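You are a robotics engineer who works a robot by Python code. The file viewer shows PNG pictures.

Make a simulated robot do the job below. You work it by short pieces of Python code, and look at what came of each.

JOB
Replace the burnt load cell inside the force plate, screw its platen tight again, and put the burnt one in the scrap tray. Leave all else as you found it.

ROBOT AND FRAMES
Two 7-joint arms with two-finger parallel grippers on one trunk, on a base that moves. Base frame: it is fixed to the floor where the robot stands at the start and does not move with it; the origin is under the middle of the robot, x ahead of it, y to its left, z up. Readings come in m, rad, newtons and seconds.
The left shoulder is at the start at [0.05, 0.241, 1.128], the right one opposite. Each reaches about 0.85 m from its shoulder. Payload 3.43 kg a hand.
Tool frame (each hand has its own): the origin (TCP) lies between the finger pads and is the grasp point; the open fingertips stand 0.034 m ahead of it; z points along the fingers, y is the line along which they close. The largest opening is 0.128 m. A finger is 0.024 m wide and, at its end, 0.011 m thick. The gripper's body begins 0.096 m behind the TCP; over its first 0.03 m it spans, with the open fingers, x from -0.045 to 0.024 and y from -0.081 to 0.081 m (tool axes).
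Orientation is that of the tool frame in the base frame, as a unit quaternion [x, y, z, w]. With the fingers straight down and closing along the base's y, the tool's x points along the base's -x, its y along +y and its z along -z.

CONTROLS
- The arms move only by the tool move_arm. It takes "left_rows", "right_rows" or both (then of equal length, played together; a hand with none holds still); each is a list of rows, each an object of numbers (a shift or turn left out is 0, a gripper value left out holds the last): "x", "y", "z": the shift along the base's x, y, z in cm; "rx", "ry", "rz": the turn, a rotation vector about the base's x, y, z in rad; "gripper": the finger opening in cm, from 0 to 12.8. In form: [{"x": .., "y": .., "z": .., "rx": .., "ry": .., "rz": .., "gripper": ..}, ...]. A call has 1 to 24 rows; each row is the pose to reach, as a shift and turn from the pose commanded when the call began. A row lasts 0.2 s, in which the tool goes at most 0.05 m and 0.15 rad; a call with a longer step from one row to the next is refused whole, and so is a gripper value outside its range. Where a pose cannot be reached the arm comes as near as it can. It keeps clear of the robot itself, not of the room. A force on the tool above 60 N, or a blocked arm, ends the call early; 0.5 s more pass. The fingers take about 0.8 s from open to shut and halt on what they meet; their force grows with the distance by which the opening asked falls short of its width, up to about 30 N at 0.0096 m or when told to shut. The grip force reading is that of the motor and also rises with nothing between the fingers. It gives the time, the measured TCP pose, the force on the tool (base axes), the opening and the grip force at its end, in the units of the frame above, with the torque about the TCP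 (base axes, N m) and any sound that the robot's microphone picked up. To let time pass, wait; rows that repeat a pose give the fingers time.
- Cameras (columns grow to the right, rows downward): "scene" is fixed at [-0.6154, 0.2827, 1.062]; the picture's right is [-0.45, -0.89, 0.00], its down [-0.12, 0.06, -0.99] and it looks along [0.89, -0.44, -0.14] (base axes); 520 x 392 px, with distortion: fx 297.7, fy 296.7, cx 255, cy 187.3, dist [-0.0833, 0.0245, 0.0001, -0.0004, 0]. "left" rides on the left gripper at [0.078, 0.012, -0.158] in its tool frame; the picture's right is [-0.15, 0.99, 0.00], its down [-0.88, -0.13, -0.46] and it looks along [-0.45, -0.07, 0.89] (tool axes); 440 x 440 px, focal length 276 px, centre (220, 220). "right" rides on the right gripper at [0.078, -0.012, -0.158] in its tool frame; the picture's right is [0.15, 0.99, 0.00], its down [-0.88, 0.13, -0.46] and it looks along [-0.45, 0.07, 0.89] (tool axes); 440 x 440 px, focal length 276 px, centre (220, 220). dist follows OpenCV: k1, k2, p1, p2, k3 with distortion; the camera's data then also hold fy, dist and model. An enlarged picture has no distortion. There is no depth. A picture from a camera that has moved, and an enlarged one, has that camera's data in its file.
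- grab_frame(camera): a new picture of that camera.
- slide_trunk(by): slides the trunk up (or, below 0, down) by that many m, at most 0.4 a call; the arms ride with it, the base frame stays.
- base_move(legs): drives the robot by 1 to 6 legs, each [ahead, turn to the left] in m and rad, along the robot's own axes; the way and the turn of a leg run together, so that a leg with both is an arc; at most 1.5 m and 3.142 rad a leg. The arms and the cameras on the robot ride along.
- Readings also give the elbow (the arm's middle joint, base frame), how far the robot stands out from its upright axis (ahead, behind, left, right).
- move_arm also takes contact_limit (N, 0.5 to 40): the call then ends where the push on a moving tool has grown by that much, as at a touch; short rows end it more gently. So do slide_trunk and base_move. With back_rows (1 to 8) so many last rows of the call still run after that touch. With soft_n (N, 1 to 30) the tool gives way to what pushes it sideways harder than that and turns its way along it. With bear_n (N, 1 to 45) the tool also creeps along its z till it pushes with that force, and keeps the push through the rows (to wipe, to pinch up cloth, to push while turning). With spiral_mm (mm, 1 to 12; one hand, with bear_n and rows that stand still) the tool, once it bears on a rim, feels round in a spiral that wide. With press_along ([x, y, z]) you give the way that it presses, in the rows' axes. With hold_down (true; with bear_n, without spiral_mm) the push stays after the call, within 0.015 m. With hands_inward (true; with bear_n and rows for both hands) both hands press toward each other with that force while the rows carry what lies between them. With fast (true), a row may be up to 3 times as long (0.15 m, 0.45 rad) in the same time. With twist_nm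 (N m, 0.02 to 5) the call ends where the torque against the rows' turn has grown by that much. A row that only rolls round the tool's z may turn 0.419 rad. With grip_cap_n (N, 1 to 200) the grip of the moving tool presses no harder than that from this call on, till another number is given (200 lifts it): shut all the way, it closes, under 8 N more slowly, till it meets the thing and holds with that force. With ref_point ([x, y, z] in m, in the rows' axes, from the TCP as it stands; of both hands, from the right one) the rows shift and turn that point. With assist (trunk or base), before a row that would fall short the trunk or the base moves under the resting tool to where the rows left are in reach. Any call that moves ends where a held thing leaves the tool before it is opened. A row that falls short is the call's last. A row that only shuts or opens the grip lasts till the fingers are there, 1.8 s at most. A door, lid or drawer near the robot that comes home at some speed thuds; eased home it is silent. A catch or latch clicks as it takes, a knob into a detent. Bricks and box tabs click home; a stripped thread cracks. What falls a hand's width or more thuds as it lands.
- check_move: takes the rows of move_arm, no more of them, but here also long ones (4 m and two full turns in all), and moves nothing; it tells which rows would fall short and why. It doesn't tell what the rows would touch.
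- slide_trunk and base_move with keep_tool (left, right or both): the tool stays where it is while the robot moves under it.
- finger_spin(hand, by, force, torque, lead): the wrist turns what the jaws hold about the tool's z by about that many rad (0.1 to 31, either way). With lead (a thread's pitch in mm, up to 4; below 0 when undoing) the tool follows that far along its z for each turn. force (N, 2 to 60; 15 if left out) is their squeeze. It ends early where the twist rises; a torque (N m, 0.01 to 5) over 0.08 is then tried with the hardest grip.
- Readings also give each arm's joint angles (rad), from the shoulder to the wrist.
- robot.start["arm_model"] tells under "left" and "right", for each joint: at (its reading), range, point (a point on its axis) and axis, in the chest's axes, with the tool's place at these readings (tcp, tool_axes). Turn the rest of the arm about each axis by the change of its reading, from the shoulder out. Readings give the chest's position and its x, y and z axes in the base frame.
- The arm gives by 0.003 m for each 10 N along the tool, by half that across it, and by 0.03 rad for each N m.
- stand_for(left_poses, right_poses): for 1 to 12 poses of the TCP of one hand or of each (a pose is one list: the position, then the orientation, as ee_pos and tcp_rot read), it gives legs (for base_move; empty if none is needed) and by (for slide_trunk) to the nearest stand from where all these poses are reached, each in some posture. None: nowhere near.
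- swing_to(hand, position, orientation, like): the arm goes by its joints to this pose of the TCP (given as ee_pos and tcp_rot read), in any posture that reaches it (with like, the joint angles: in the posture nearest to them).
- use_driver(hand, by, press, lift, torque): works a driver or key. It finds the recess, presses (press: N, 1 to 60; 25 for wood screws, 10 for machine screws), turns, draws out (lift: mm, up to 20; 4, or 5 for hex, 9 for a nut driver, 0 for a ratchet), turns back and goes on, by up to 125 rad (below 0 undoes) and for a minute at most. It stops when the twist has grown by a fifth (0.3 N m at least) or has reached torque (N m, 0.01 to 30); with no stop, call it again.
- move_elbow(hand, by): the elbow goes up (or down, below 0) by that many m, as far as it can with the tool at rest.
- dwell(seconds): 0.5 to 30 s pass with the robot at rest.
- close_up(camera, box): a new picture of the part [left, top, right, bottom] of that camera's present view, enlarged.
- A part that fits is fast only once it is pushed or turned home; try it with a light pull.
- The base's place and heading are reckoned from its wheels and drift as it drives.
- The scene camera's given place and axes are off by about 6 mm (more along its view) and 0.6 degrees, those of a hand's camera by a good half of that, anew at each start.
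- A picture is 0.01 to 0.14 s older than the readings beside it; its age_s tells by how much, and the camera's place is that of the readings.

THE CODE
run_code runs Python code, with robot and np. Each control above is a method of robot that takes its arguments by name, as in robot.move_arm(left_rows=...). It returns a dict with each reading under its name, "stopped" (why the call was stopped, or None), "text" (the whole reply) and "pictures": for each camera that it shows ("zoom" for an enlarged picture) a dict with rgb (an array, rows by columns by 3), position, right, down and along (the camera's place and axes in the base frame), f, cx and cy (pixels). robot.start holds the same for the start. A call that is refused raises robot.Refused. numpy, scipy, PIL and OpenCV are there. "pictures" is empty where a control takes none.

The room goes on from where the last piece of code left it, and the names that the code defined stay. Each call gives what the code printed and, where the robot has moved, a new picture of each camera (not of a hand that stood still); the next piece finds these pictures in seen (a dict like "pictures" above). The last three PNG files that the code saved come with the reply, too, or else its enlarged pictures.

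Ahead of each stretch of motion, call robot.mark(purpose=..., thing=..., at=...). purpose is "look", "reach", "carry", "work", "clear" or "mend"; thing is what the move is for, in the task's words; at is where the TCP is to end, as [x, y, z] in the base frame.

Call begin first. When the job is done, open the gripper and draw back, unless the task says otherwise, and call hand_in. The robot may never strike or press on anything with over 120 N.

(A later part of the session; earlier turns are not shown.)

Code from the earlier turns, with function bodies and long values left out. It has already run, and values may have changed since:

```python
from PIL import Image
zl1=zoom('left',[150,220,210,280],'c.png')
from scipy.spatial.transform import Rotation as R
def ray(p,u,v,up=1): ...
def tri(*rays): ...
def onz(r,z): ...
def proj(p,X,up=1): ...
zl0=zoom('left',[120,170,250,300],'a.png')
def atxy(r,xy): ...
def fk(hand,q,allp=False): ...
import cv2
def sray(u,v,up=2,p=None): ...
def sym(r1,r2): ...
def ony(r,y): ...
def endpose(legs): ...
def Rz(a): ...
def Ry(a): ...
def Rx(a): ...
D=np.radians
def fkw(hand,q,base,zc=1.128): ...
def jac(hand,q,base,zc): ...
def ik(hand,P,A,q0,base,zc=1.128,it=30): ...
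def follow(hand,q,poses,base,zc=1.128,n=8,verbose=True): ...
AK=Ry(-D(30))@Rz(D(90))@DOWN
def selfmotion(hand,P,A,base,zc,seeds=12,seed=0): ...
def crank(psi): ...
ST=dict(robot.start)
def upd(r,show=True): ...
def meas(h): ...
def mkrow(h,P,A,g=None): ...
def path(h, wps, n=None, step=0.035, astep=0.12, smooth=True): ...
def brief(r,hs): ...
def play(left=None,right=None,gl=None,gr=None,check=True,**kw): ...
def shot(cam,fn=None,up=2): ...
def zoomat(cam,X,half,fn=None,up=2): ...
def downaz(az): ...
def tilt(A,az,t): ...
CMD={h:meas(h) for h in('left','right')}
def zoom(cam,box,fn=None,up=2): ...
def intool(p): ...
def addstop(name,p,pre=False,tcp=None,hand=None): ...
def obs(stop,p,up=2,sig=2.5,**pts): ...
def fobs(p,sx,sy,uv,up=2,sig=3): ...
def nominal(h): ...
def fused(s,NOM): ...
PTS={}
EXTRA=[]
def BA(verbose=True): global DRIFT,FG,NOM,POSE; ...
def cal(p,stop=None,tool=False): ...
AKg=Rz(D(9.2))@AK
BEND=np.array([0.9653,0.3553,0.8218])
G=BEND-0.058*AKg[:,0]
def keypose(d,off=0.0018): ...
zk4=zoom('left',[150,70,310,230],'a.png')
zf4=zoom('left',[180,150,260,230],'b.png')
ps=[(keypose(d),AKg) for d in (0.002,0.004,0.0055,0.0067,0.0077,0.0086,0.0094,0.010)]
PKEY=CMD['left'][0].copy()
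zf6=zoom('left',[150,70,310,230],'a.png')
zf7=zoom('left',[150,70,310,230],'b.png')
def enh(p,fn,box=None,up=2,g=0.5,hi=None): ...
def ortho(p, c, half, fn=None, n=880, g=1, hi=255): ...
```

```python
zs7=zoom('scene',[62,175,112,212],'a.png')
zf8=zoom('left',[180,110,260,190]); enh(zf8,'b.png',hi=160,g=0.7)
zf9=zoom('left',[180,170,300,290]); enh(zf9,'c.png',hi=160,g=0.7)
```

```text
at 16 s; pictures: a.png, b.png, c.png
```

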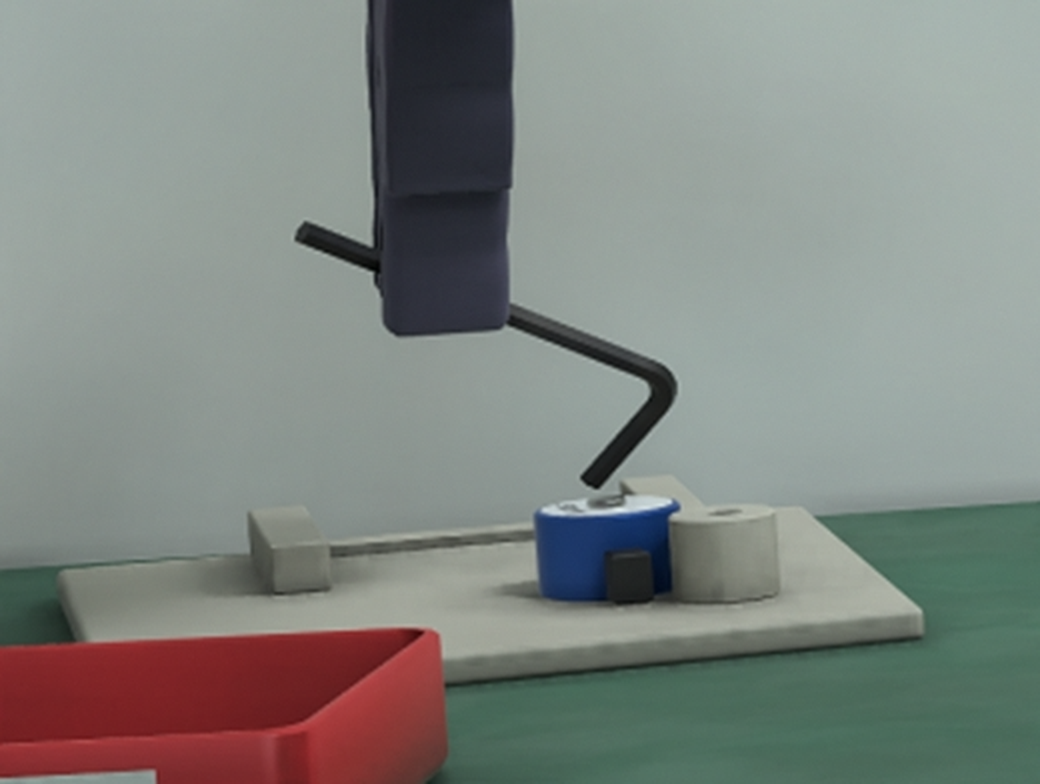

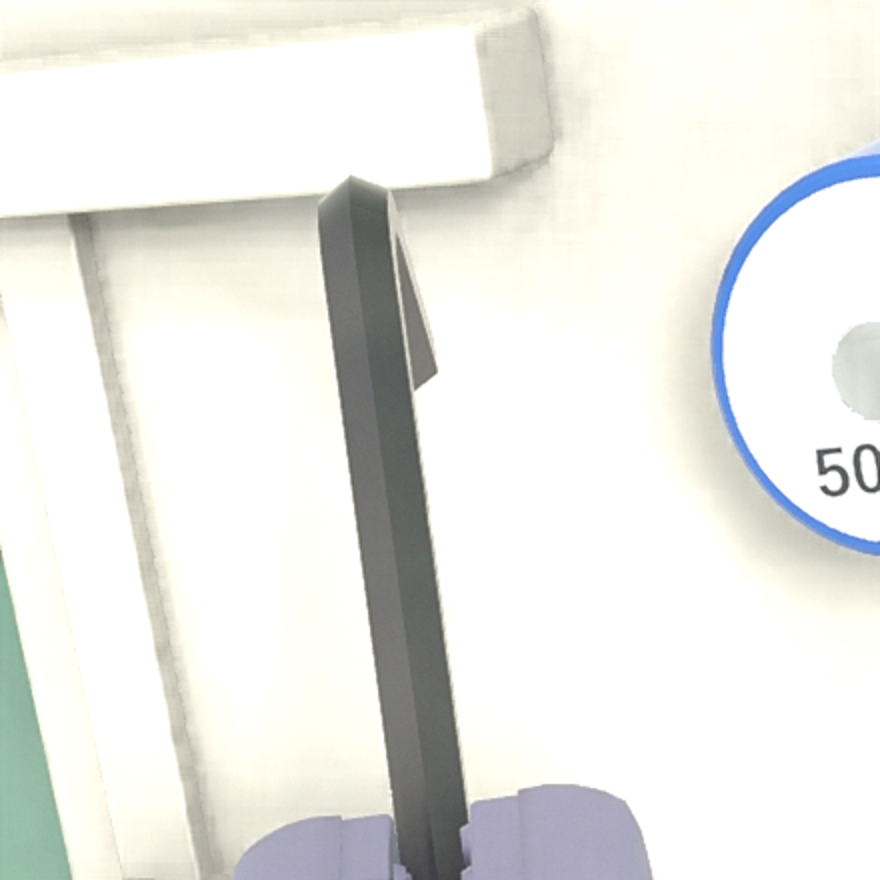

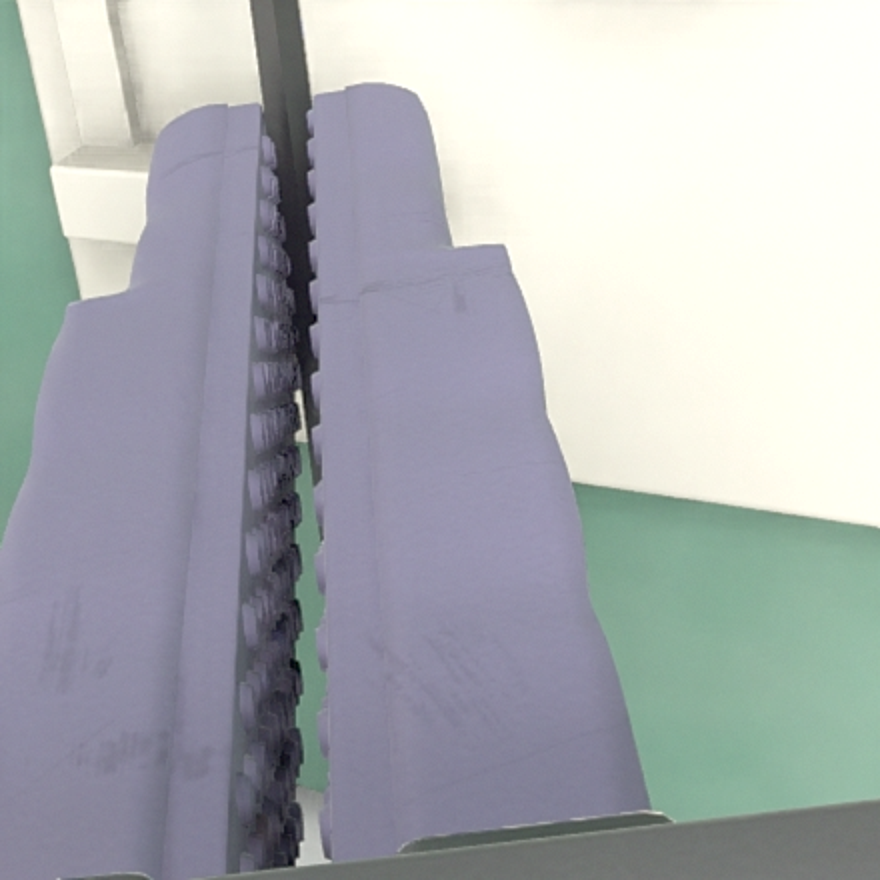

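```python
r=upd(robot.dwell(seconds=0.5),False); brief(r,['left'])
zs8=zoom('scene',[62,175,112,212],'a.png')
zf10=zoom('left',[180,110,260,190]); enh(zf10,'b.png',hi=160,g=0.7)
```

```text
t 16.3 stopped: None
  left pos [0.9065 0.3954 0.9057] dcmd mm [ 1.7 -0.3  0.6] drot deg [ 0.03 -0.1   0.13] F [0.4, 0.6, 0.5] T [-0.02, 0.07, -0.01] open 0.0038 30.0 
     q [1.318, 1.391, -1.318, 1.22, -1.826, 1.075, -1.136] elbow [0.4924, 0.4227, 1.116]
  out [0.546, 0.28, 0.702, 0.419] chest [0.1719, -0.0334, 1.1281] base [0.1704, -0.0333, -0.388]
  >> left_mean force: [-0.04, 0.03, -0.22]
  >> right_mean force: [-0.07, -0.39, -0.42]
at 16 s; pictures: scene, a.png, b.png
```

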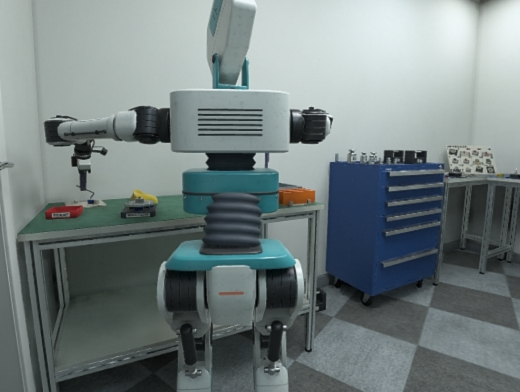

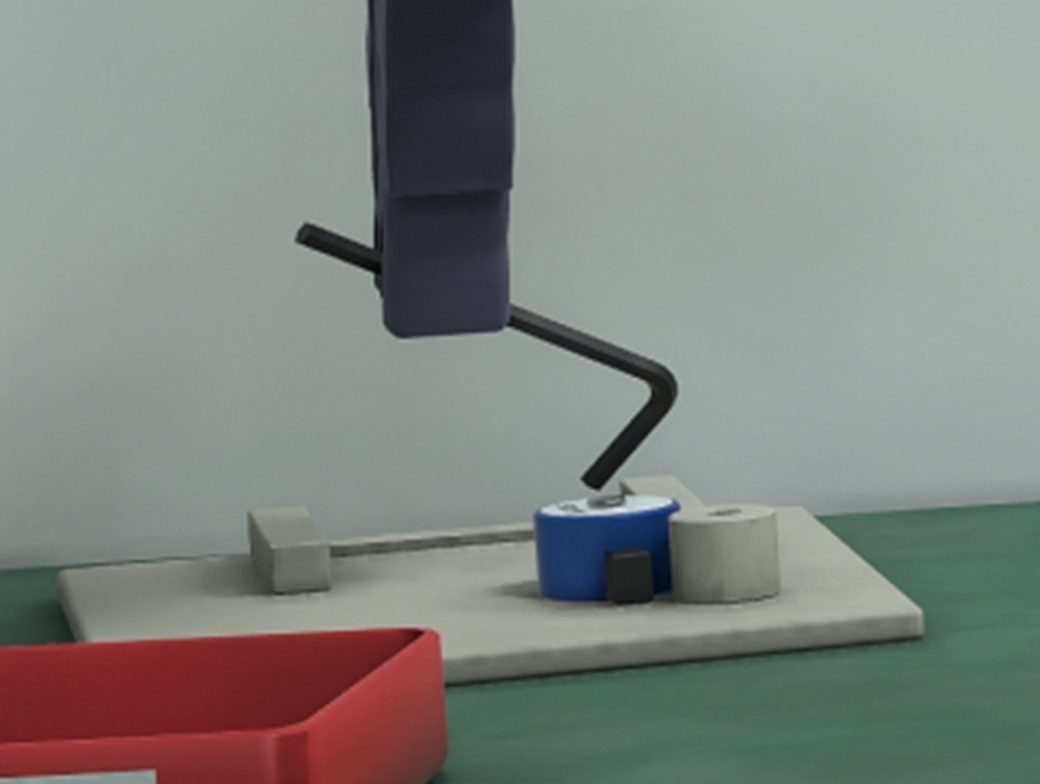

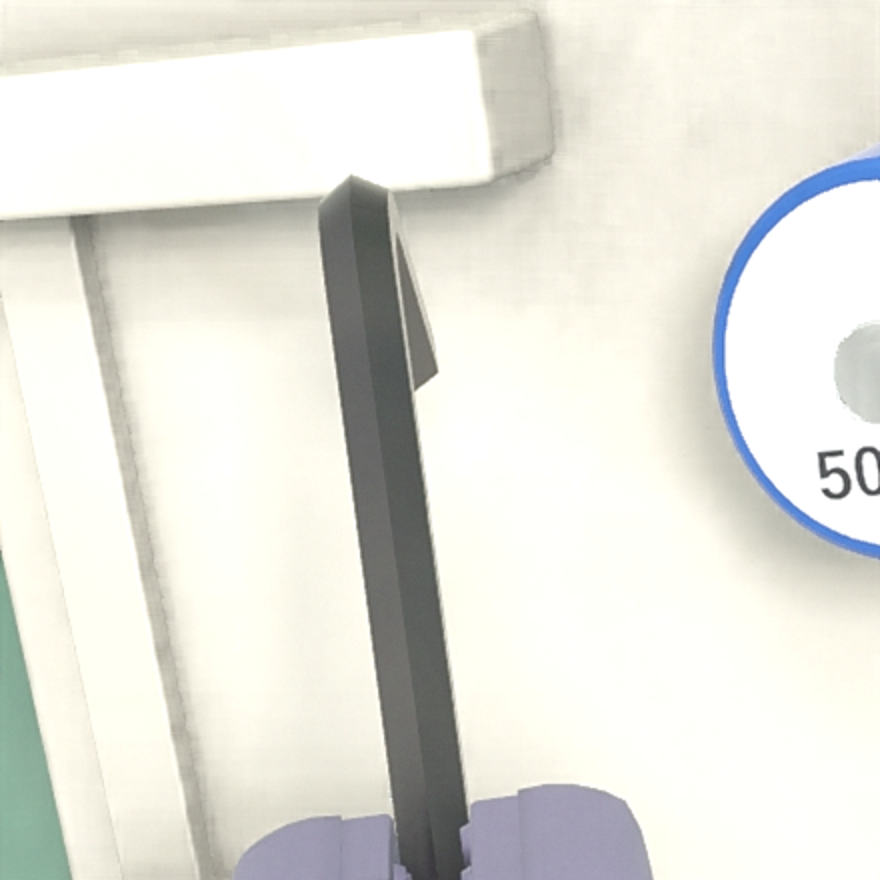

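```python
addstop('k7',zf7); obs('k7',zf7,button=(604,404),stand=(758,240),rRf1=(400,234),rRf2=(408,311),rRb1=(113,263),rRd1=(433,224),rRd2=(441,294))
addstop('k5',zf6); obs('k5',zf6,button=(749,458),rRf1=(450,212),rRf2=(460,319),rRb1=(57,254),rRd1=(493,201),rRd2=(502,299))
obs('l0',zl1,screw=(426,575),pinB=(455,845)); obs('l0',zl0,pinL=(622,448),pinR=(202,427))
EXTRA.append(lambda p:[(p['rRd1'][2]-0.0003-(POSE['k5'][0]+POSE['k5'][1]@[0,0.0175,0.034])[2])/0.001] if 'k5' in POSE else [0])
BA(False); BA()
cl=dict(zl1,cam='left'); 
for z in (0.868,0.870,0.872): print(onz(ray(cal(cl,'l0'),426,575,2),z))
# key pose from the scene picture, in the tool's xz plane
P,A=POSE['k7']
def onplane(r,P,n): o,d=r; return o+d*((P-o)@n)/(d@n)
print('near fingertip corners',proj(zs7,P+A@[0.012,0.013,0.034],2),proj(zs7,P+A@[-0.012,0.013,0.034],2))
off=np.array([447,335])-proj(zs7,P+A@[0,0.012,0.033],2)
kp={n:A.T@(onplane(ray(zs7,*(np.array(uv)-off),2),P,A[:,1])-P) for n,uv in dict(end=(301,232),l1=(515,315),l2=(645,367),s1=(660,405),tip=(590,484)).items()}
print(kp)
print('droop',np.degrees(np.arctan2(*(kp['l2']-kp['end'])[[2,0]])),np.degrees(np.arctan2(*(kp['tip']-kp['s1'])[[0,2]])))
```

```text
left dt mm [ 1.7 -1.1 -3.2] [0.6 0.5 0.7] dr deg [-0.11  0.47  0.15] [0.13 0.18 0.09]
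right dt mm [ 2.  -1.5 -0.9] [1.1 1.2 0.8] dr deg [0.05 0.1  0.07] [0.28 0.31 0.13]
drift [-0.0034  0.0014  0.0031] fg [0.0002 0.0002 0.0001] rms 0.35080875777087905
  button [0.9135 0.3677 0.8284] [0.5 0.5 0.9]
  five [0.9589 0.3995 0.8243] [0.7 0.6 1. ]
  kend [0.9512 0.4464 0.8218] [0.9 0.8 1. ]
  ktip [0.9994 0.3604 0.8218] [1.  0.6 1. ]
  pinB [0.6708 0.1632 0.83  ] [ 75.9  29.1 100. ]
  pinL [0.6102 0.2174 0.83  ] [ 56.6  11.9 100. ]
  pinR [0.5938 0.1381 0.83  ] [ 51.4  37.  100. ]
  rLb1 [0.9989 0.4362 0.8189] [1.  0.8 1. ]
  rLb2 [0.9974 0.4476 0.8189] [1.  0.9 1. ]
  rLf1 [0.9402 0.426  0.8189] [0.8 0.7 1. ]
  rLf2 [0.9391 0.4374 0.8189] [0.9 0.8 1. ]
  rRb1 [1.0117 0.3581 0.8189] [1.  0.5 1. ]
  rRd1 [0.9535 0.3487 0.8077] [0.6 0.4 0.8]
  rRd2 [0.952  0.3598 0.8076] [0.6 0.5 0.9]
  rRf1 [0.9534 0.3485 0.8189] [0.7 0.4 1. ]
  rRf2 [0.952  0.3599 0.8188] [0.7 0.5 1. ]
  screw [0.6395 0.1671 0.83  ] [ 65.9  27.8 100. ]
  stand [0.8938 0.3433 0.827 ] [0.5 0.4 0.9]
[0.6145 0.1777 0.868 ]
[0.6131 0.1782 0.87  ]
[0.6118 0.1788 0.872 ]
near fingertip corners [520.8588 315.478 ] [401.0936 324.286 ]
{'end': array([-0.0272, -0.    ,  0.0099]), 'l1': array([0.0152, 0.    , 0.0379]), 'l2': array([0.0421, 0.    , 0.0561]), 's1': array([ 0.0454, -0.    ,  0.068 ]), 'tip': array([0.0306, 0.    , 0.0903])}
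droop 33.71031248769833 -33.50836489821065
at 16 s; pictures: none, as the robot has not moved
```

```python
B=(0.172,-0.0334,-0.3917); ZC=1.1281
ct=cal(zf10,tool=True)
print('tip edge',onz(ray(ct,438,371,2),0.0903),'ridge',onz(ray(ct,351,200,2),0.056),onz(ray(ct,425,780,2),0.034))
TIP=np.array([0.0306,0.0,0.0903]); DEL=33.6
S=np.array([0.613,0.178,0.870])
def crankA(phi,d=None): return tilt(downaz(phi+180),phi+180,d or DEL)
def crank(phi,h=0,S_=None):
    A=crankA(phi); return (S if S_ is None else S_)+[0,0,h]-A@TIP,A
q=follow('left',ST['left_joint angles'],[('up',CMD['left'][0]+[-0.02,-0.01,0.05],AKg),('hover',*crank(45.5,0.025)),('c80',*crank(80)),('c115',*crank(115)),('c130',*crank(130))],B,ZC)
follow('left',q,[('c60',*crank(60)),('c20',*crank(20)),('c0',*crank(0))],B,ZC)
for az,t in((55,65),(60,65),(55,58),(50,58)):
    AR=tilt(downaz(az),az,t); PR=np.array([0.613,0.178,0.845])-0.02*AR[:,2]
    mid=tilt(downaz(az+50),az,30)
    wp=[('mid',[0.53,-0.11,0.95],mid),('pre',PR-0.1*AR[:,2],AR),('grip',PR,AR),('up',PR+[0,0,0.05],AR),('away',PR+[0,-0.17,0.06],AR)]
    qr=follow('right',ST['right_joint angles'],wp,B,ZC)
    print(az,t,robot.check_move(right_rows=[mkrow('right',P,A) for n,P,A in wp])['text'])
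```

```text
tip edge [0.0293 0.0032 0.0903] ridge [0.0483 0.     0.056 ] [ 0.0138 -0.      0.034 ]
up q [ 1.4   1.46 -1.27  1.36 -1.85  1.22 -1.09] elbow [0.477 0.433 1.125] maxy 0.433 err 0.0001 0.0001
hover q [ 1.37  1.46 -1.27  1.5  -1.03  1.84 -1.81] elbow [0.478 0.432 1.123] maxy 0.443 err 0.0 0.0
c80 q [ 1.29  1.86 -1.38  1.85 -0.93  1.38 -1.44] elbow [0.365 0.475 1.151] maxy 0.475 err 0.0 0.0
c115 q [ 1.25  2.25 -1.43  2.28 -1.03  0.94 -0.9 ] elbow [0.251 0.469 1.188] maxy 0.479 err 0.0 0.0
c130 q [ 1.16  2.38 -1.41  2.48 -1.18  0.73 -0.55] elbow [0.219 0.455 1.214] maxy 0.468 err 0.0 0.0
c60 q [ 1.29  1.63 -1.31  1.64 -0.98  1.62 -1.68] elbow [0.432 0.456 1.132] maxy 0.479 err 0.0 0.0
c20 q [ 1.41  1.2  -1.36  1.34 -1.16  1.98 -2.15] elbow [0.537 0.382 1.112] maxy 0.449 err 0.0 0.0
c0 q [ 1.66  1.04 -1.71  1.31 -1.14  1.98 -2.43] elbow [0.568 0.343 1.14 ] maxy 0.377 err 0.0002 0.0002
mid q [ 1.47  0.41 -1.38  2.08 -1.74  1.25 -0.55] elbow [ 0.356 -0.483  1.102] maxy -0.483 err 0.0 0.0
pre q [ 0.78  0.06 -1.4   1.93 -2.7   0.83  0.42] elbow [ 0.332 -0.358  0.91 ] maxy -0.358 err 0.0 0.0
grip q [ 0.78 -0.2  -1.45  1.5  -2.71  0.65  0.36] elbow [ 0.353 -0.282  0.916] maxy -0.282 err 0.0 0.0
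up q [ 0.85 -0.22 -1.4   1.58 -2.66  0.76  0.38] elbow [ 0.368 -0.282  0.934] maxy -0.282 err 0.0001 0.0001
away q [ 0.96  0.3  -1.34  1.92 -2.32  0.67  0.22] elbow [ 0.331 -0.437  0.959] maxy -0.302 err 0.0 0.0
55 65 every row is in reach
mid q [ 1.46  0.41 -1.37  2.05 -1.69  1.24 -0.68] elbow [ 0.355 -0.484  1.099] maxy -0.484 err 0.0 0.0
pre q [ 0.82  0.08 -1.37  1.88 -2.5   0.75  0.24] elbow [ 0.337 -0.369  0.92 ] maxy -0.369 err 0.0 0.0
grip q [ 0.81 -0.19 -1.44  1.46 -2.5   0.59  0.17] elbow [ 0.359 -0.289  0.923] maxy -0.289 err 0.0 0.0
up q [ 0.88 -0.2  -1.38  1.54 -2.48  0.71  0.21] elbow [ 0.373 -0.289  0.94 ] maxy -0.289 err 0.0001 0.0001
away q [ 0.99  0.3  -1.33  1.86 -2.09  0.63 -0.  ] elbow [ 0.333 -0.44   0.966] maxy -0.309 err 0.0 0.0
60 65 every row is in reach
mid q [ 1.47  0.41 -1.38  2.08 -1.74  1.25 -0.55] elbow [ 0.356 -0.483  1.102] maxy -0.483 err 0.0 0.0
pre q [ 0.95 -0.01 -1.42  1.9  -2.57  0.96  0.5 ] elbow [ 0.37  -0.35   0.951] maxy -0.35 err 0.0 0.0
grip q [ 0.91 -0.24 -1.49  1.48 -2.6   0.76  0.42] elbow [ 0.379 -0.278  0.948] maxy -0.278 err 0.0 0.0
up q [ 0.99 -0.26 -1.43  1.54 -2.54  0.87  0.44] elbow [ 0.393 -0.278  0.969] maxy -0.278 err 0.0001 0.0001
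away q [ 1.06  0.25 -1.35  1.9  -2.25  0.81  0.26] elbow [ 0.352 -0.431  0.982] maxy -0.298 err 0.0 0.0
55 58 every row is in reach
mid q [ 1.48  0.4  -1.39  2.1  -1.79  1.26 -0.42] elbow [ 0.358 -0.481  1.105] maxy -0.481 err 0.0 0.0
pre q [ 0.94 -0.05 -1.46  1.93 -2.71  1.05  0.66] elbow [ 0.372 -0.338  0.948] maxy -0.338 err 0.0 0.0
grip q [ 0.9  -0.26 -1.52  1.5  -2.74  0.82  0.59] elbow [ 0.378 -0.271  0.946] maxy -0.271 err 0.0 0.0
up q [ 0.98 -0.28 -1.46  1.56 -2.66  0.93  0.59] elbow [ 0.392 -0.271  0.968] maxy -0.271 err 0.0001 0.0001
away q [ 1.05  0.24 -1.37  1.94 -2.41  0.86  0.44] elbow [ 0.353 -0.427  0.98 ] maxy -0.291 err 0.0 0.0
50 58 every row is in reach
at 16 s; pictures: scene
```

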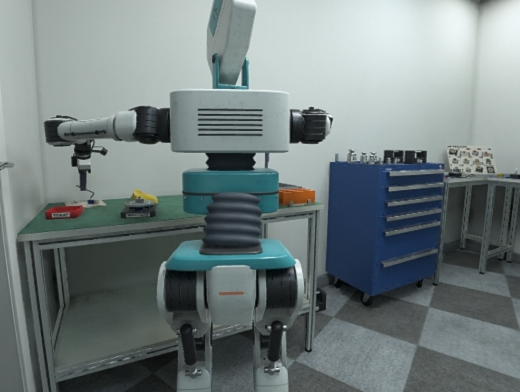

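```python
AR=tilt(downaz(60),60,72); PR=np.array([0.613,0.178,0.845])-0.024*AR[:,2]
wpr=[([0.53,-0.10,0.95],tilt(downaz(105),60,38)),(PR-0.10*AR[:,2],AR)]
follow('right',ST['right_joint angles'],[('a',*wpr[0]),('b',*wpr[1]),('g',PR,AR)],B,ZC)
pl=path('left',[(CMD['left'][0]+[-0.01,0,0.04],AKg),(np.array([0.84,0.36,0.97]),R.from_matrix([AKg,AKg,AKg,crankA(45.5)]).mean().as_matrix()),crank(45.5,0.022)],n=18)
pr=path('right',wpr,n=18)
robot.mark(purpose='carry',thing='hex key to the platen screw',at=[float(v) for v in crank(45.5,0.0)[0]])
r=play(left=pl,right=pr)
za=zoomat('right',S+[0,0,0.02],60,'a.png')
zb=zoomat('left',S,60,'b.png')
zc_=zoom('scene',[105,170,170,220],'c.png')
```

```text
a q [ 1.38  0.47 -1.35  2.11 -1.77  1.12 -0.59] elbow [ 0.339 -0.496  1.078] maxy -0.493 err 0.0001 0.0001
b q [ 0.67  0.14 -1.33  1.88 -2.52  0.59  0.09] elbow [ 0.298 -0.374  0.888] maxy -0.374 err 0.0 0.0
g q [ 0.7  -0.14 -1.39  1.47 -2.51  0.46  0.04] elbow [ 0.333 -0.292  0.897] maxy -0.292 err 0.0 0.0
t 20.3 stopped: None
  left pos [0.6664 0.2305 0.9504] dcmd mm [ 0.5 -1.3  0.1] drot deg [ 0.03 -0.06  0.09] F [0.2, 0.6, -0.8] T [-0.02, 0.01, -0.01] open 0.0038 29.2 
     q [1.293, 1.447, -1.199, 1.496, -1.044, 1.836, -1.81] elbow [0.4776, 0.43, 1.1221]
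  right pos [0.5525 0.0768 0.8837] dcmd mm [-1.5  0.9  0.4] drot deg [ 0.05  0.14 -0.18] F [0.5, -0.7, 0.3] T [-0.01, -0.01, 0.04] open 0.1278 0.1 
     q [0.646, 0.138, -1.307, 1.88, -2.506, 0.607, 0.058] elbow [0.2949, -0.3694, 0.8871]
  out [0.455, 0.28, 0.61, 0.325] chest [0.1705, -0.0324, 1.1292] base [0.1704, -0.0333, -0.388]
  >> left joints allow a turn about the tool's z of: [1.222, -4.712]
  >> right joints allow a turn about the tool's z of: [1.222, -3.665]
at 20 s; pictures: scene, right, left, a.png, b.png, c.png
```

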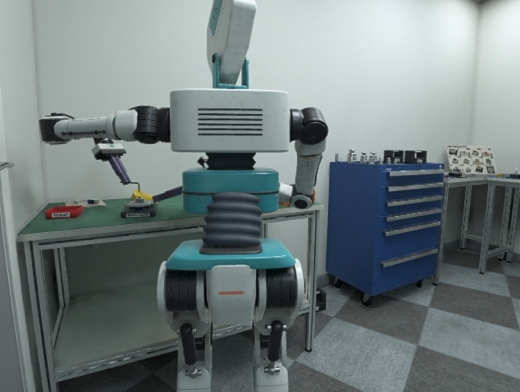

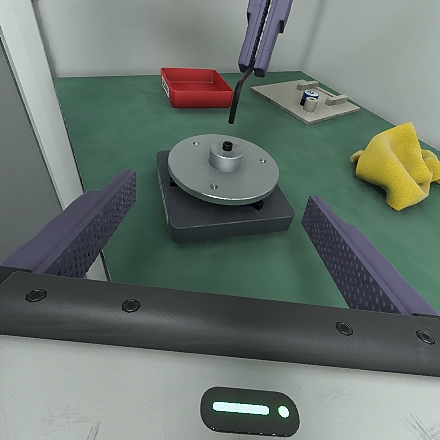

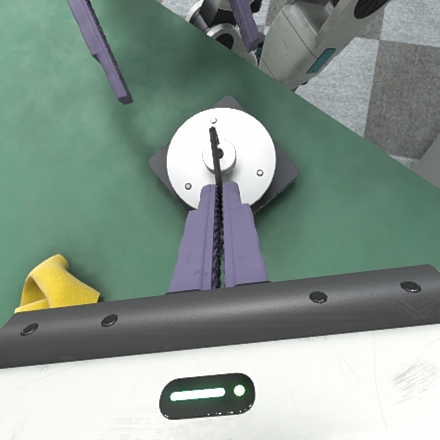

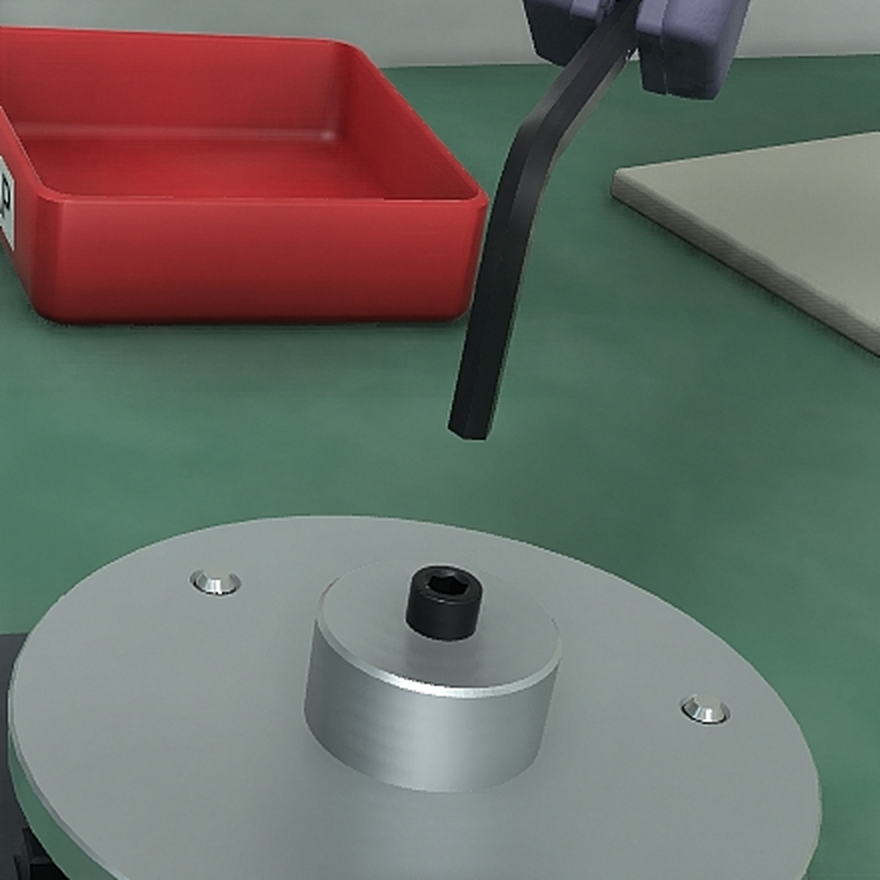

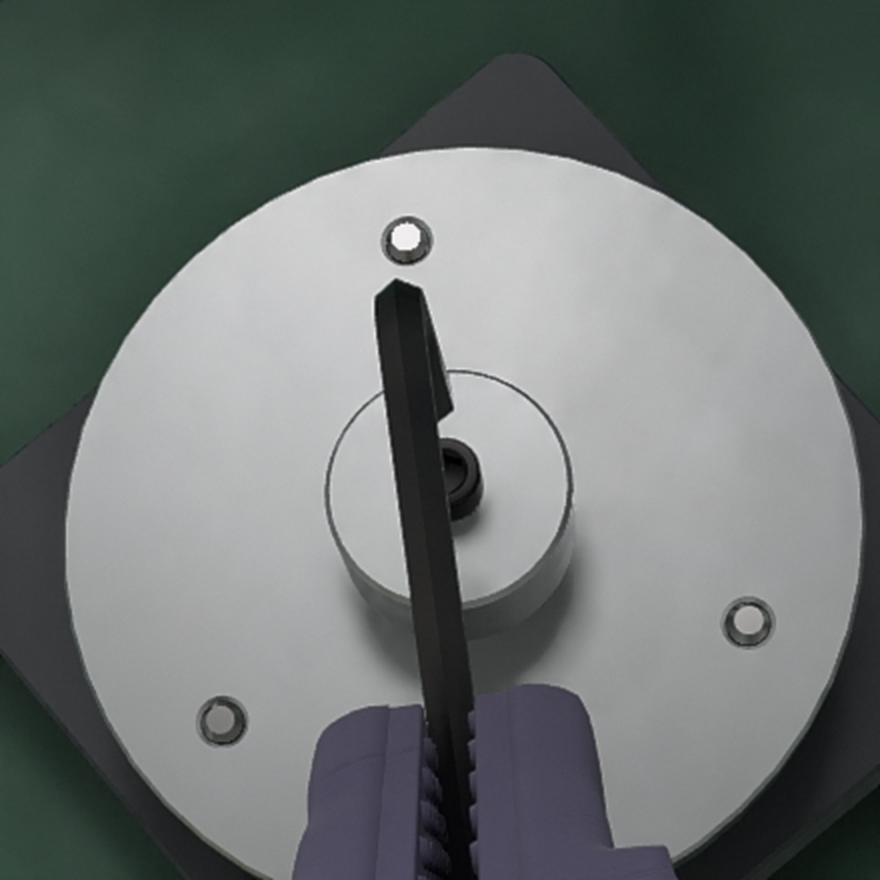

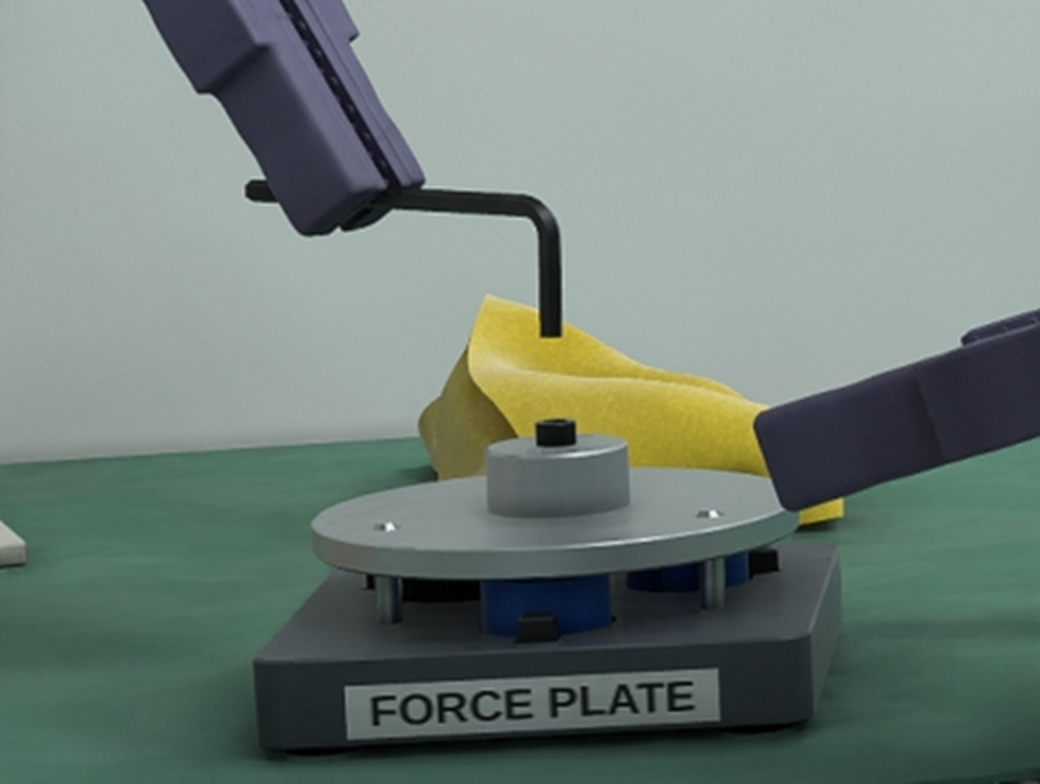

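```python
za2=zoom('right',[185,130,275,220],'a.png')
za3=zoom('right',[280,65,354,139],'b.png')
za4=zoom('right',[195,85,269,159]); enh(za4,'c.png',hi=150,g=0.7);
```

```text
at 20 s; pictures: a.png, b.png, c.png
```

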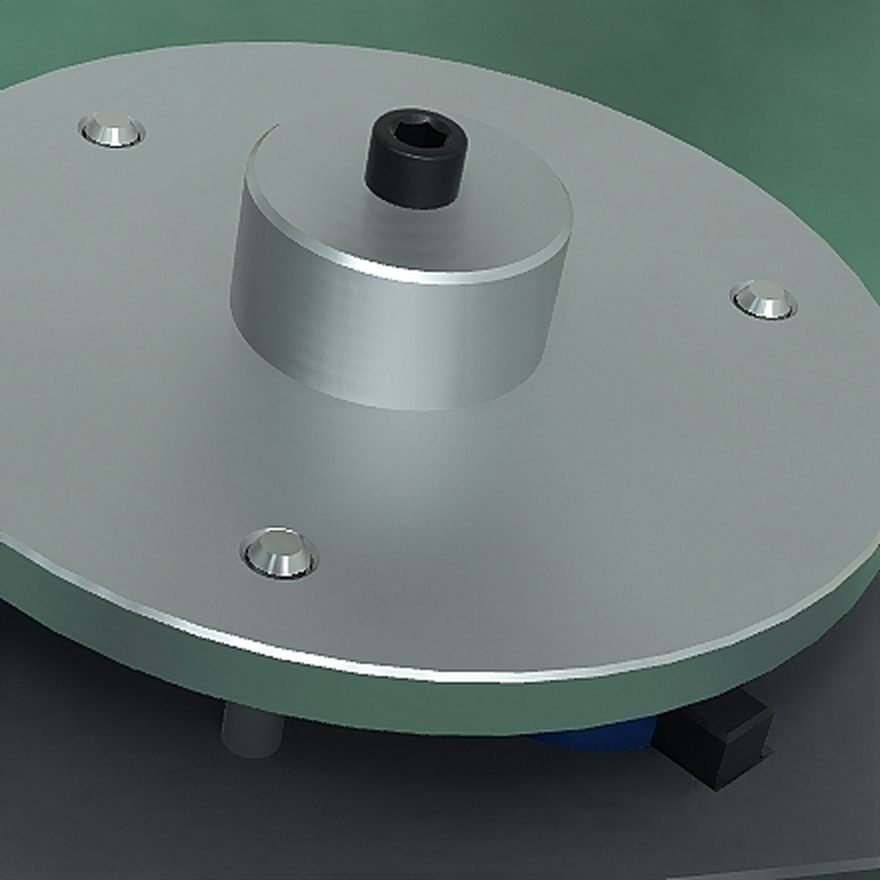

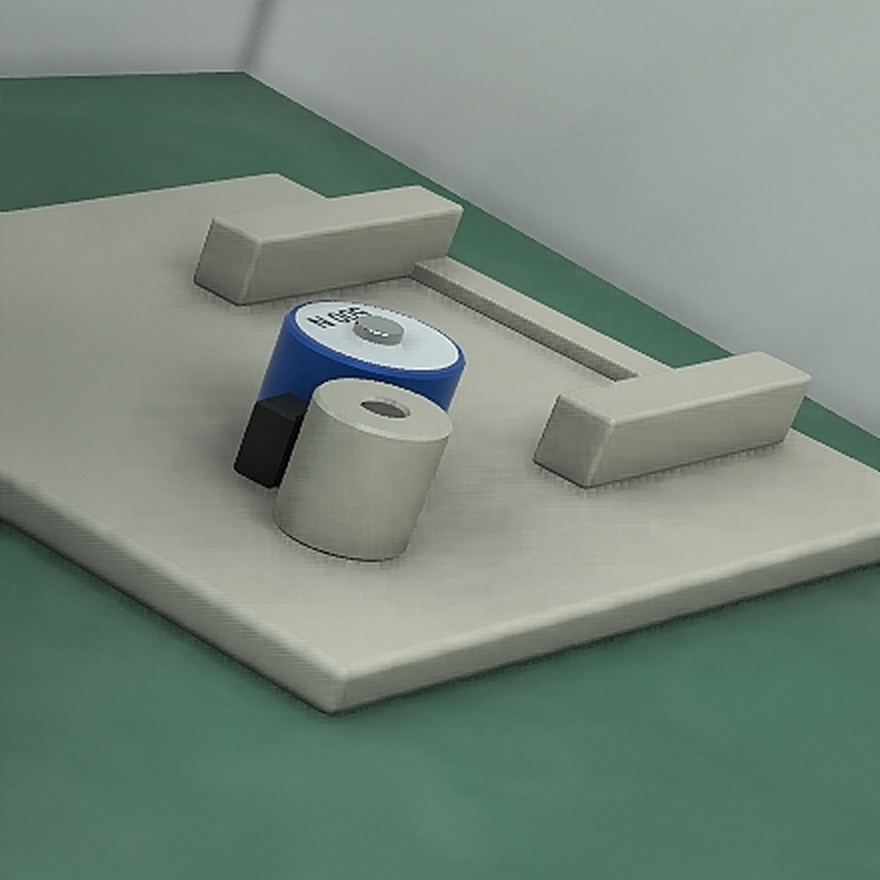

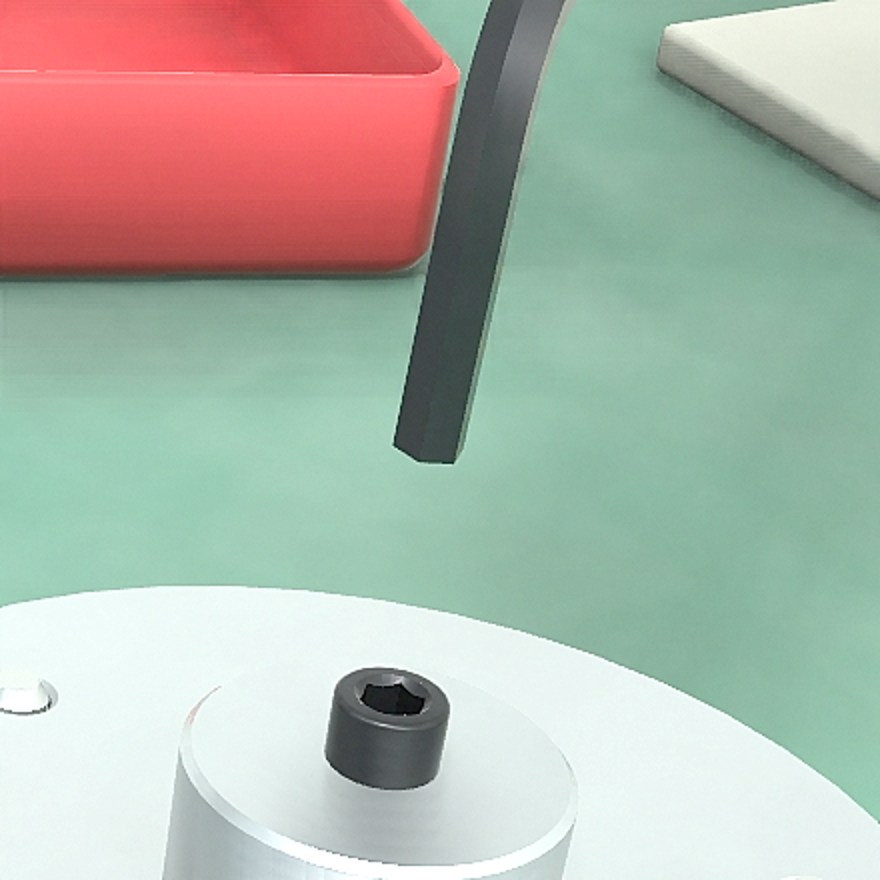

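```python
addstop('lh',zb); addstop('rh',za2)
obs('lh',zb,pinR=(405,236),pinB=(220,719),pinL=(748,620))
obs('rh',za2,pinL=(113,121),pinB=(765,289),pinR=(280,541))
obs('rh',za4,screw=(392,696))
obs('rh',za3,button=(380,326),stand=(384,408),rRf1=(611,420),rRf2=(560,394),rRb1=(811,375),rRd1=(586,488),rRd2=(534,460),rLf1=(261,240),rLf2=(215,217),rLb1=(463,207),rLb2=(419,186))
EXTRA.append(lambda p:[(p[n][2]-p['pinR'][2])/0.0001 for n in('pinL','pinB')]+list(((p['pinL']+p['pinR']+p['pinB'])/3-p['screw'])[:2]/0.0001))
BA()
S=PTS['screw'].copy()
cr=cal(za4,'rh'); cl=cal(zb,'lh'); cr2=cal(za2,'rh')
def u2(a): return np.array([np.cos(D(a)),np.sin(D(a)),0])
o,d=ray(cl,453,409,2)
tip,e=tri(ray(cr,429,447,2),(o-0.00289*u2(105.5),d)); P,A=POSE['lh']
print('tip',tip,e,'tool',A.T@(tip-P),'rel screw',tip-S)
top=onplane(ray(cr,497,130,2),tip,u2(60)); v=top-tip; print('lean toward az150',np.degrees(np.arctan2(v@u2(150),v[2])))
t0=onplane(ray(zc_,551,335,2),tip,u2(-5)); t1=onplane(ray(zc_,549,240,2),tip,u2(-5)); v=t1-t0; print('lean toward az85',np.degrees(np.arctan2(v@u2(85),v[2])))
print('scene tip-screw',onplane(ray(zc_,551,336,2),tip,u2(-5))-onplane(ray(zc_,556,422,2),tip,u2(-5)))
print('hole',tri(ray(cr2,280,552,2),ray(cl,407,240,2)))
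zp=tri(ray(cr2,280,552,2),ray(cl,407,240,2))[0][2]
for uv in((66,535),(862,520),(470,147)): print('rim r',np.linalg.norm((onz(ray(cl,*uv,2),zp-0.0005)-S)[:2]))
print('rim bottom',atxy(ray(cr2,460,737,2),(S+0.058*u2(250))[:2]),'pin foot',atxy(ray(cr2,250,741,2),PTS['pinR'][:2]),'knob top',atxy(ray(cr2,412,184,2),S[:2]))
for h,s in(('left','lh'),('right','rh')): print(h,(POSE[s][0]-CMD[h][0])*1e3,np.degrees(R.from_matrix(POSE[s][1]@CMD[h][1].T).as_rotvec()))
ortho(cr,S,0.007,'c.png',hi=110,g=0.8);
```

```text
left dt mm [ 1.8 -1.2 -3.2] [0.5 0.5 0.7] dr deg [-0.15  0.4   0.15] [0.12 0.13 0.08]
right dt mm [ 2.1 -1.6 -0.9] [0.5 0.5 0.7] dr deg [0.03 0.03 0.09] [0.11 0.12 0.09]
drift [-0.0021  0.0007  0.004 ] fg [ 0.0002  0.0002 -0.0002] rms 0.36202063713374677
  button [0.9132 0.3677 0.829 ] [0.5 0.4 0.7]
  five [0.9586 0.3995 0.8247] [0.6 0.6 0.8]
  kend [0.9509 0.4464 0.8222] [0.8 0.8 0.8]
  ktip [0.999  0.3605 0.8222] [0.9 0.5 0.8]
  pinB [0.6573 0.1689 0.8506] [0.5 0.5 0.6]
  pinL [0.6009 0.2195 0.8505] [0.5 0.6 0.6]
  pinR [0.5852 0.1454 0.8506] [0.5 0.5 0.6]
  rLb1 [0.9986 0.4363 0.8193] [0.9 0.7 0.8]
  rLb2 [0.9971 0.4475 0.8193] [0.9 0.8 0.8]
  rLf1 [0.94   0.426  0.8194] [0.7 0.7 0.8]
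  rLf2 [0.9388 0.4375 0.8193] [0.8 0.7 0.8]
  rRb1 [1.0112 0.3582 0.8194] [0.8 0.5 0.8]
  rRd1 [0.9533 0.3489 0.808 ] [0.6 0.4 0.7]
  rRd2 [0.9518 0.3599 0.808 ] [0.6 0.4 0.7]
  rRf1 [0.9531 0.3486 0.8193] [0.6 0.4 0.8]
  rRf2 [0.9518 0.36   0.8192] [0.6 0.5 0.8]
  screw [0.6145 0.1779 0.871 ] [0.5 0.5 0.6]
  stand [0.8936 0.3434 0.8274] [0.5 0.4 0.7]
tip [0.6137 0.1777 0.893 ] [0.0001, 0.0001] tool [0.0306 0.0006 0.0896] rel screw [-0.0008 -0.0002  0.022 ]
lean toward az150 -2.440768405191183
lean toward az85 -1.7464743209793314
scene tip-screw [0.     0.0001 0.0222]
hole (array([0.5853, 0.1454, 0.8493]), [0.0001, 0.0001])
rim r 0.057032017508609624
rim r 0.05727789286567268
rim r 0.05733343401019055
rim bottom [0.5945 0.1236 0.8418] pin foot [0.5853 0.1454 0.8248] knob top [0.6146 0.1779 0.8651]
left [ 0.6157 -0.8487  0.5417] [ 0.0355 -0.0833  0.1392]
right [-1.2768  0.4008  1.0561] [ 0.0465  0.1002 -0.072 ]
at 20 s; pictures: c.png
```

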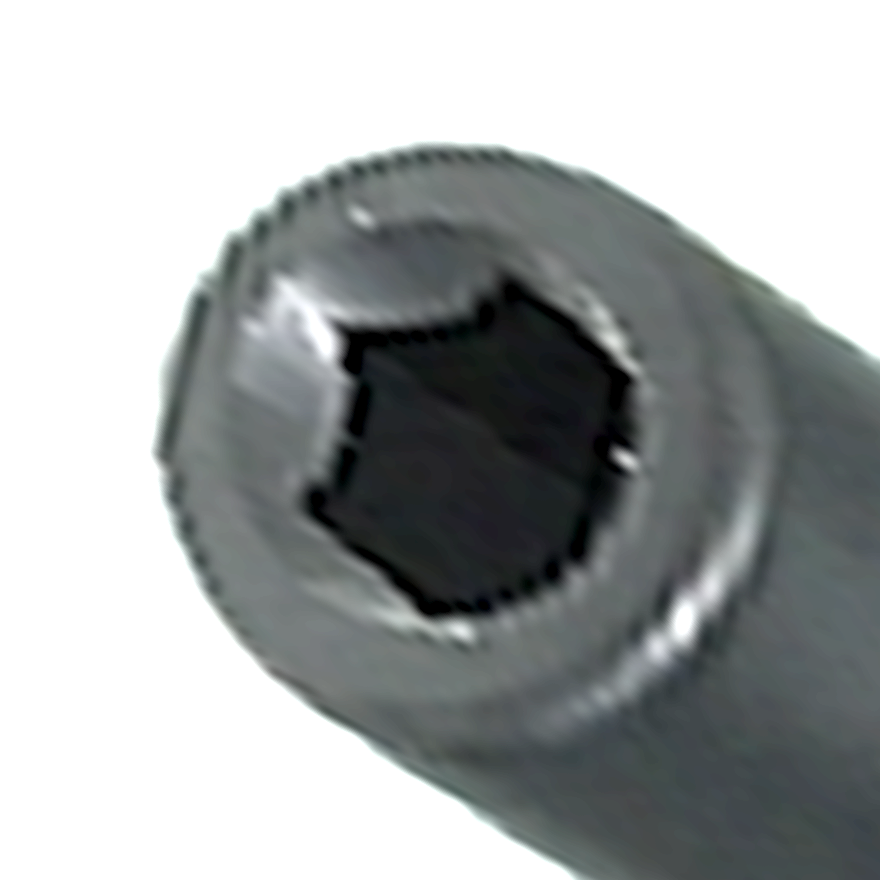

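```python
TIP=np.array([0.0306,0.0006,0.0896])
CMD['left']=POSE['lh']; CMD['right']=POSE['rh']
ROLL=1.0
def crankA(phi,d=None): return R.from_rotvec(-D(ROLL)*u2(phi)).as_matrix()@tilt(downaz(phi+180),phi+180,d or DEL)
sd=np.array([-np.sin(D(DEL)),np.sin(D(1.0)),np.cos(D(DEL))]); print(crankA(47)@sd)
PR=np.array([S[0],S[1],0.8455])-0.024*AR[:,2]
robot.mark(purpose='reach',thing='platen (steady the force plate)',at=[float(v) for v in PR])
r=play(left=path('left',[crank(47,0.003)],n=6),right=path('right',[(PR,AR)],n=6))
zr=zoom('right',[110,110,330,330],'a.png')
zk=zoomat('right',S+[0,0,0.012],37); enh(zk,'b.png',hi=150,g=0.7)
zl=zoom('left',[110,40,340,270],'c.png')
```

```text
[ 0.     -0.     -1.0002]
t 21.8 stopped: None
  left pos [0.6679 0.2334 0.9317] dcmd mm [2.5 0.3 0. ] drot deg [-0.13 -0.03 -0.02] F [-0.6, -0.8, -0.9] T [-0.01, 0.01, 0.01] open 0.0038 29.9 
     q [1.25, 1.477, -1.218, 1.51, -1.033, 1.763, -1.843] elbow [0.4745, 0.4347, 1.1194]
  right pos [0.6017 0.1574 0.8527] dcmd mm [-1.4 -0.8 -0.2] drot deg [-0.11  0.    0.19] F [-0.4, 1.0, -0.6] T [0.02, 0.03, 0.05] open 0.1278 0.0 
     q [0.684, -0.148, -1.372, 1.463, -2.487, 0.468, -0.005] elbow [0.3303, -0.2929, 0.8947]
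  out [0.45, 0.28, 0.612, 0.299] chest [0.1712, -0.0339, 1.128] base [0.1704, -0.0333, -0.388]
  >> left joints allow a turn about the tool's z of: [1.047, -4.712]
  >> right joints allow a turn about the tool's z of: [0.698, -3.665]
at 22 s; pictures: scene, right, left, a.png, b.png, c.png
```

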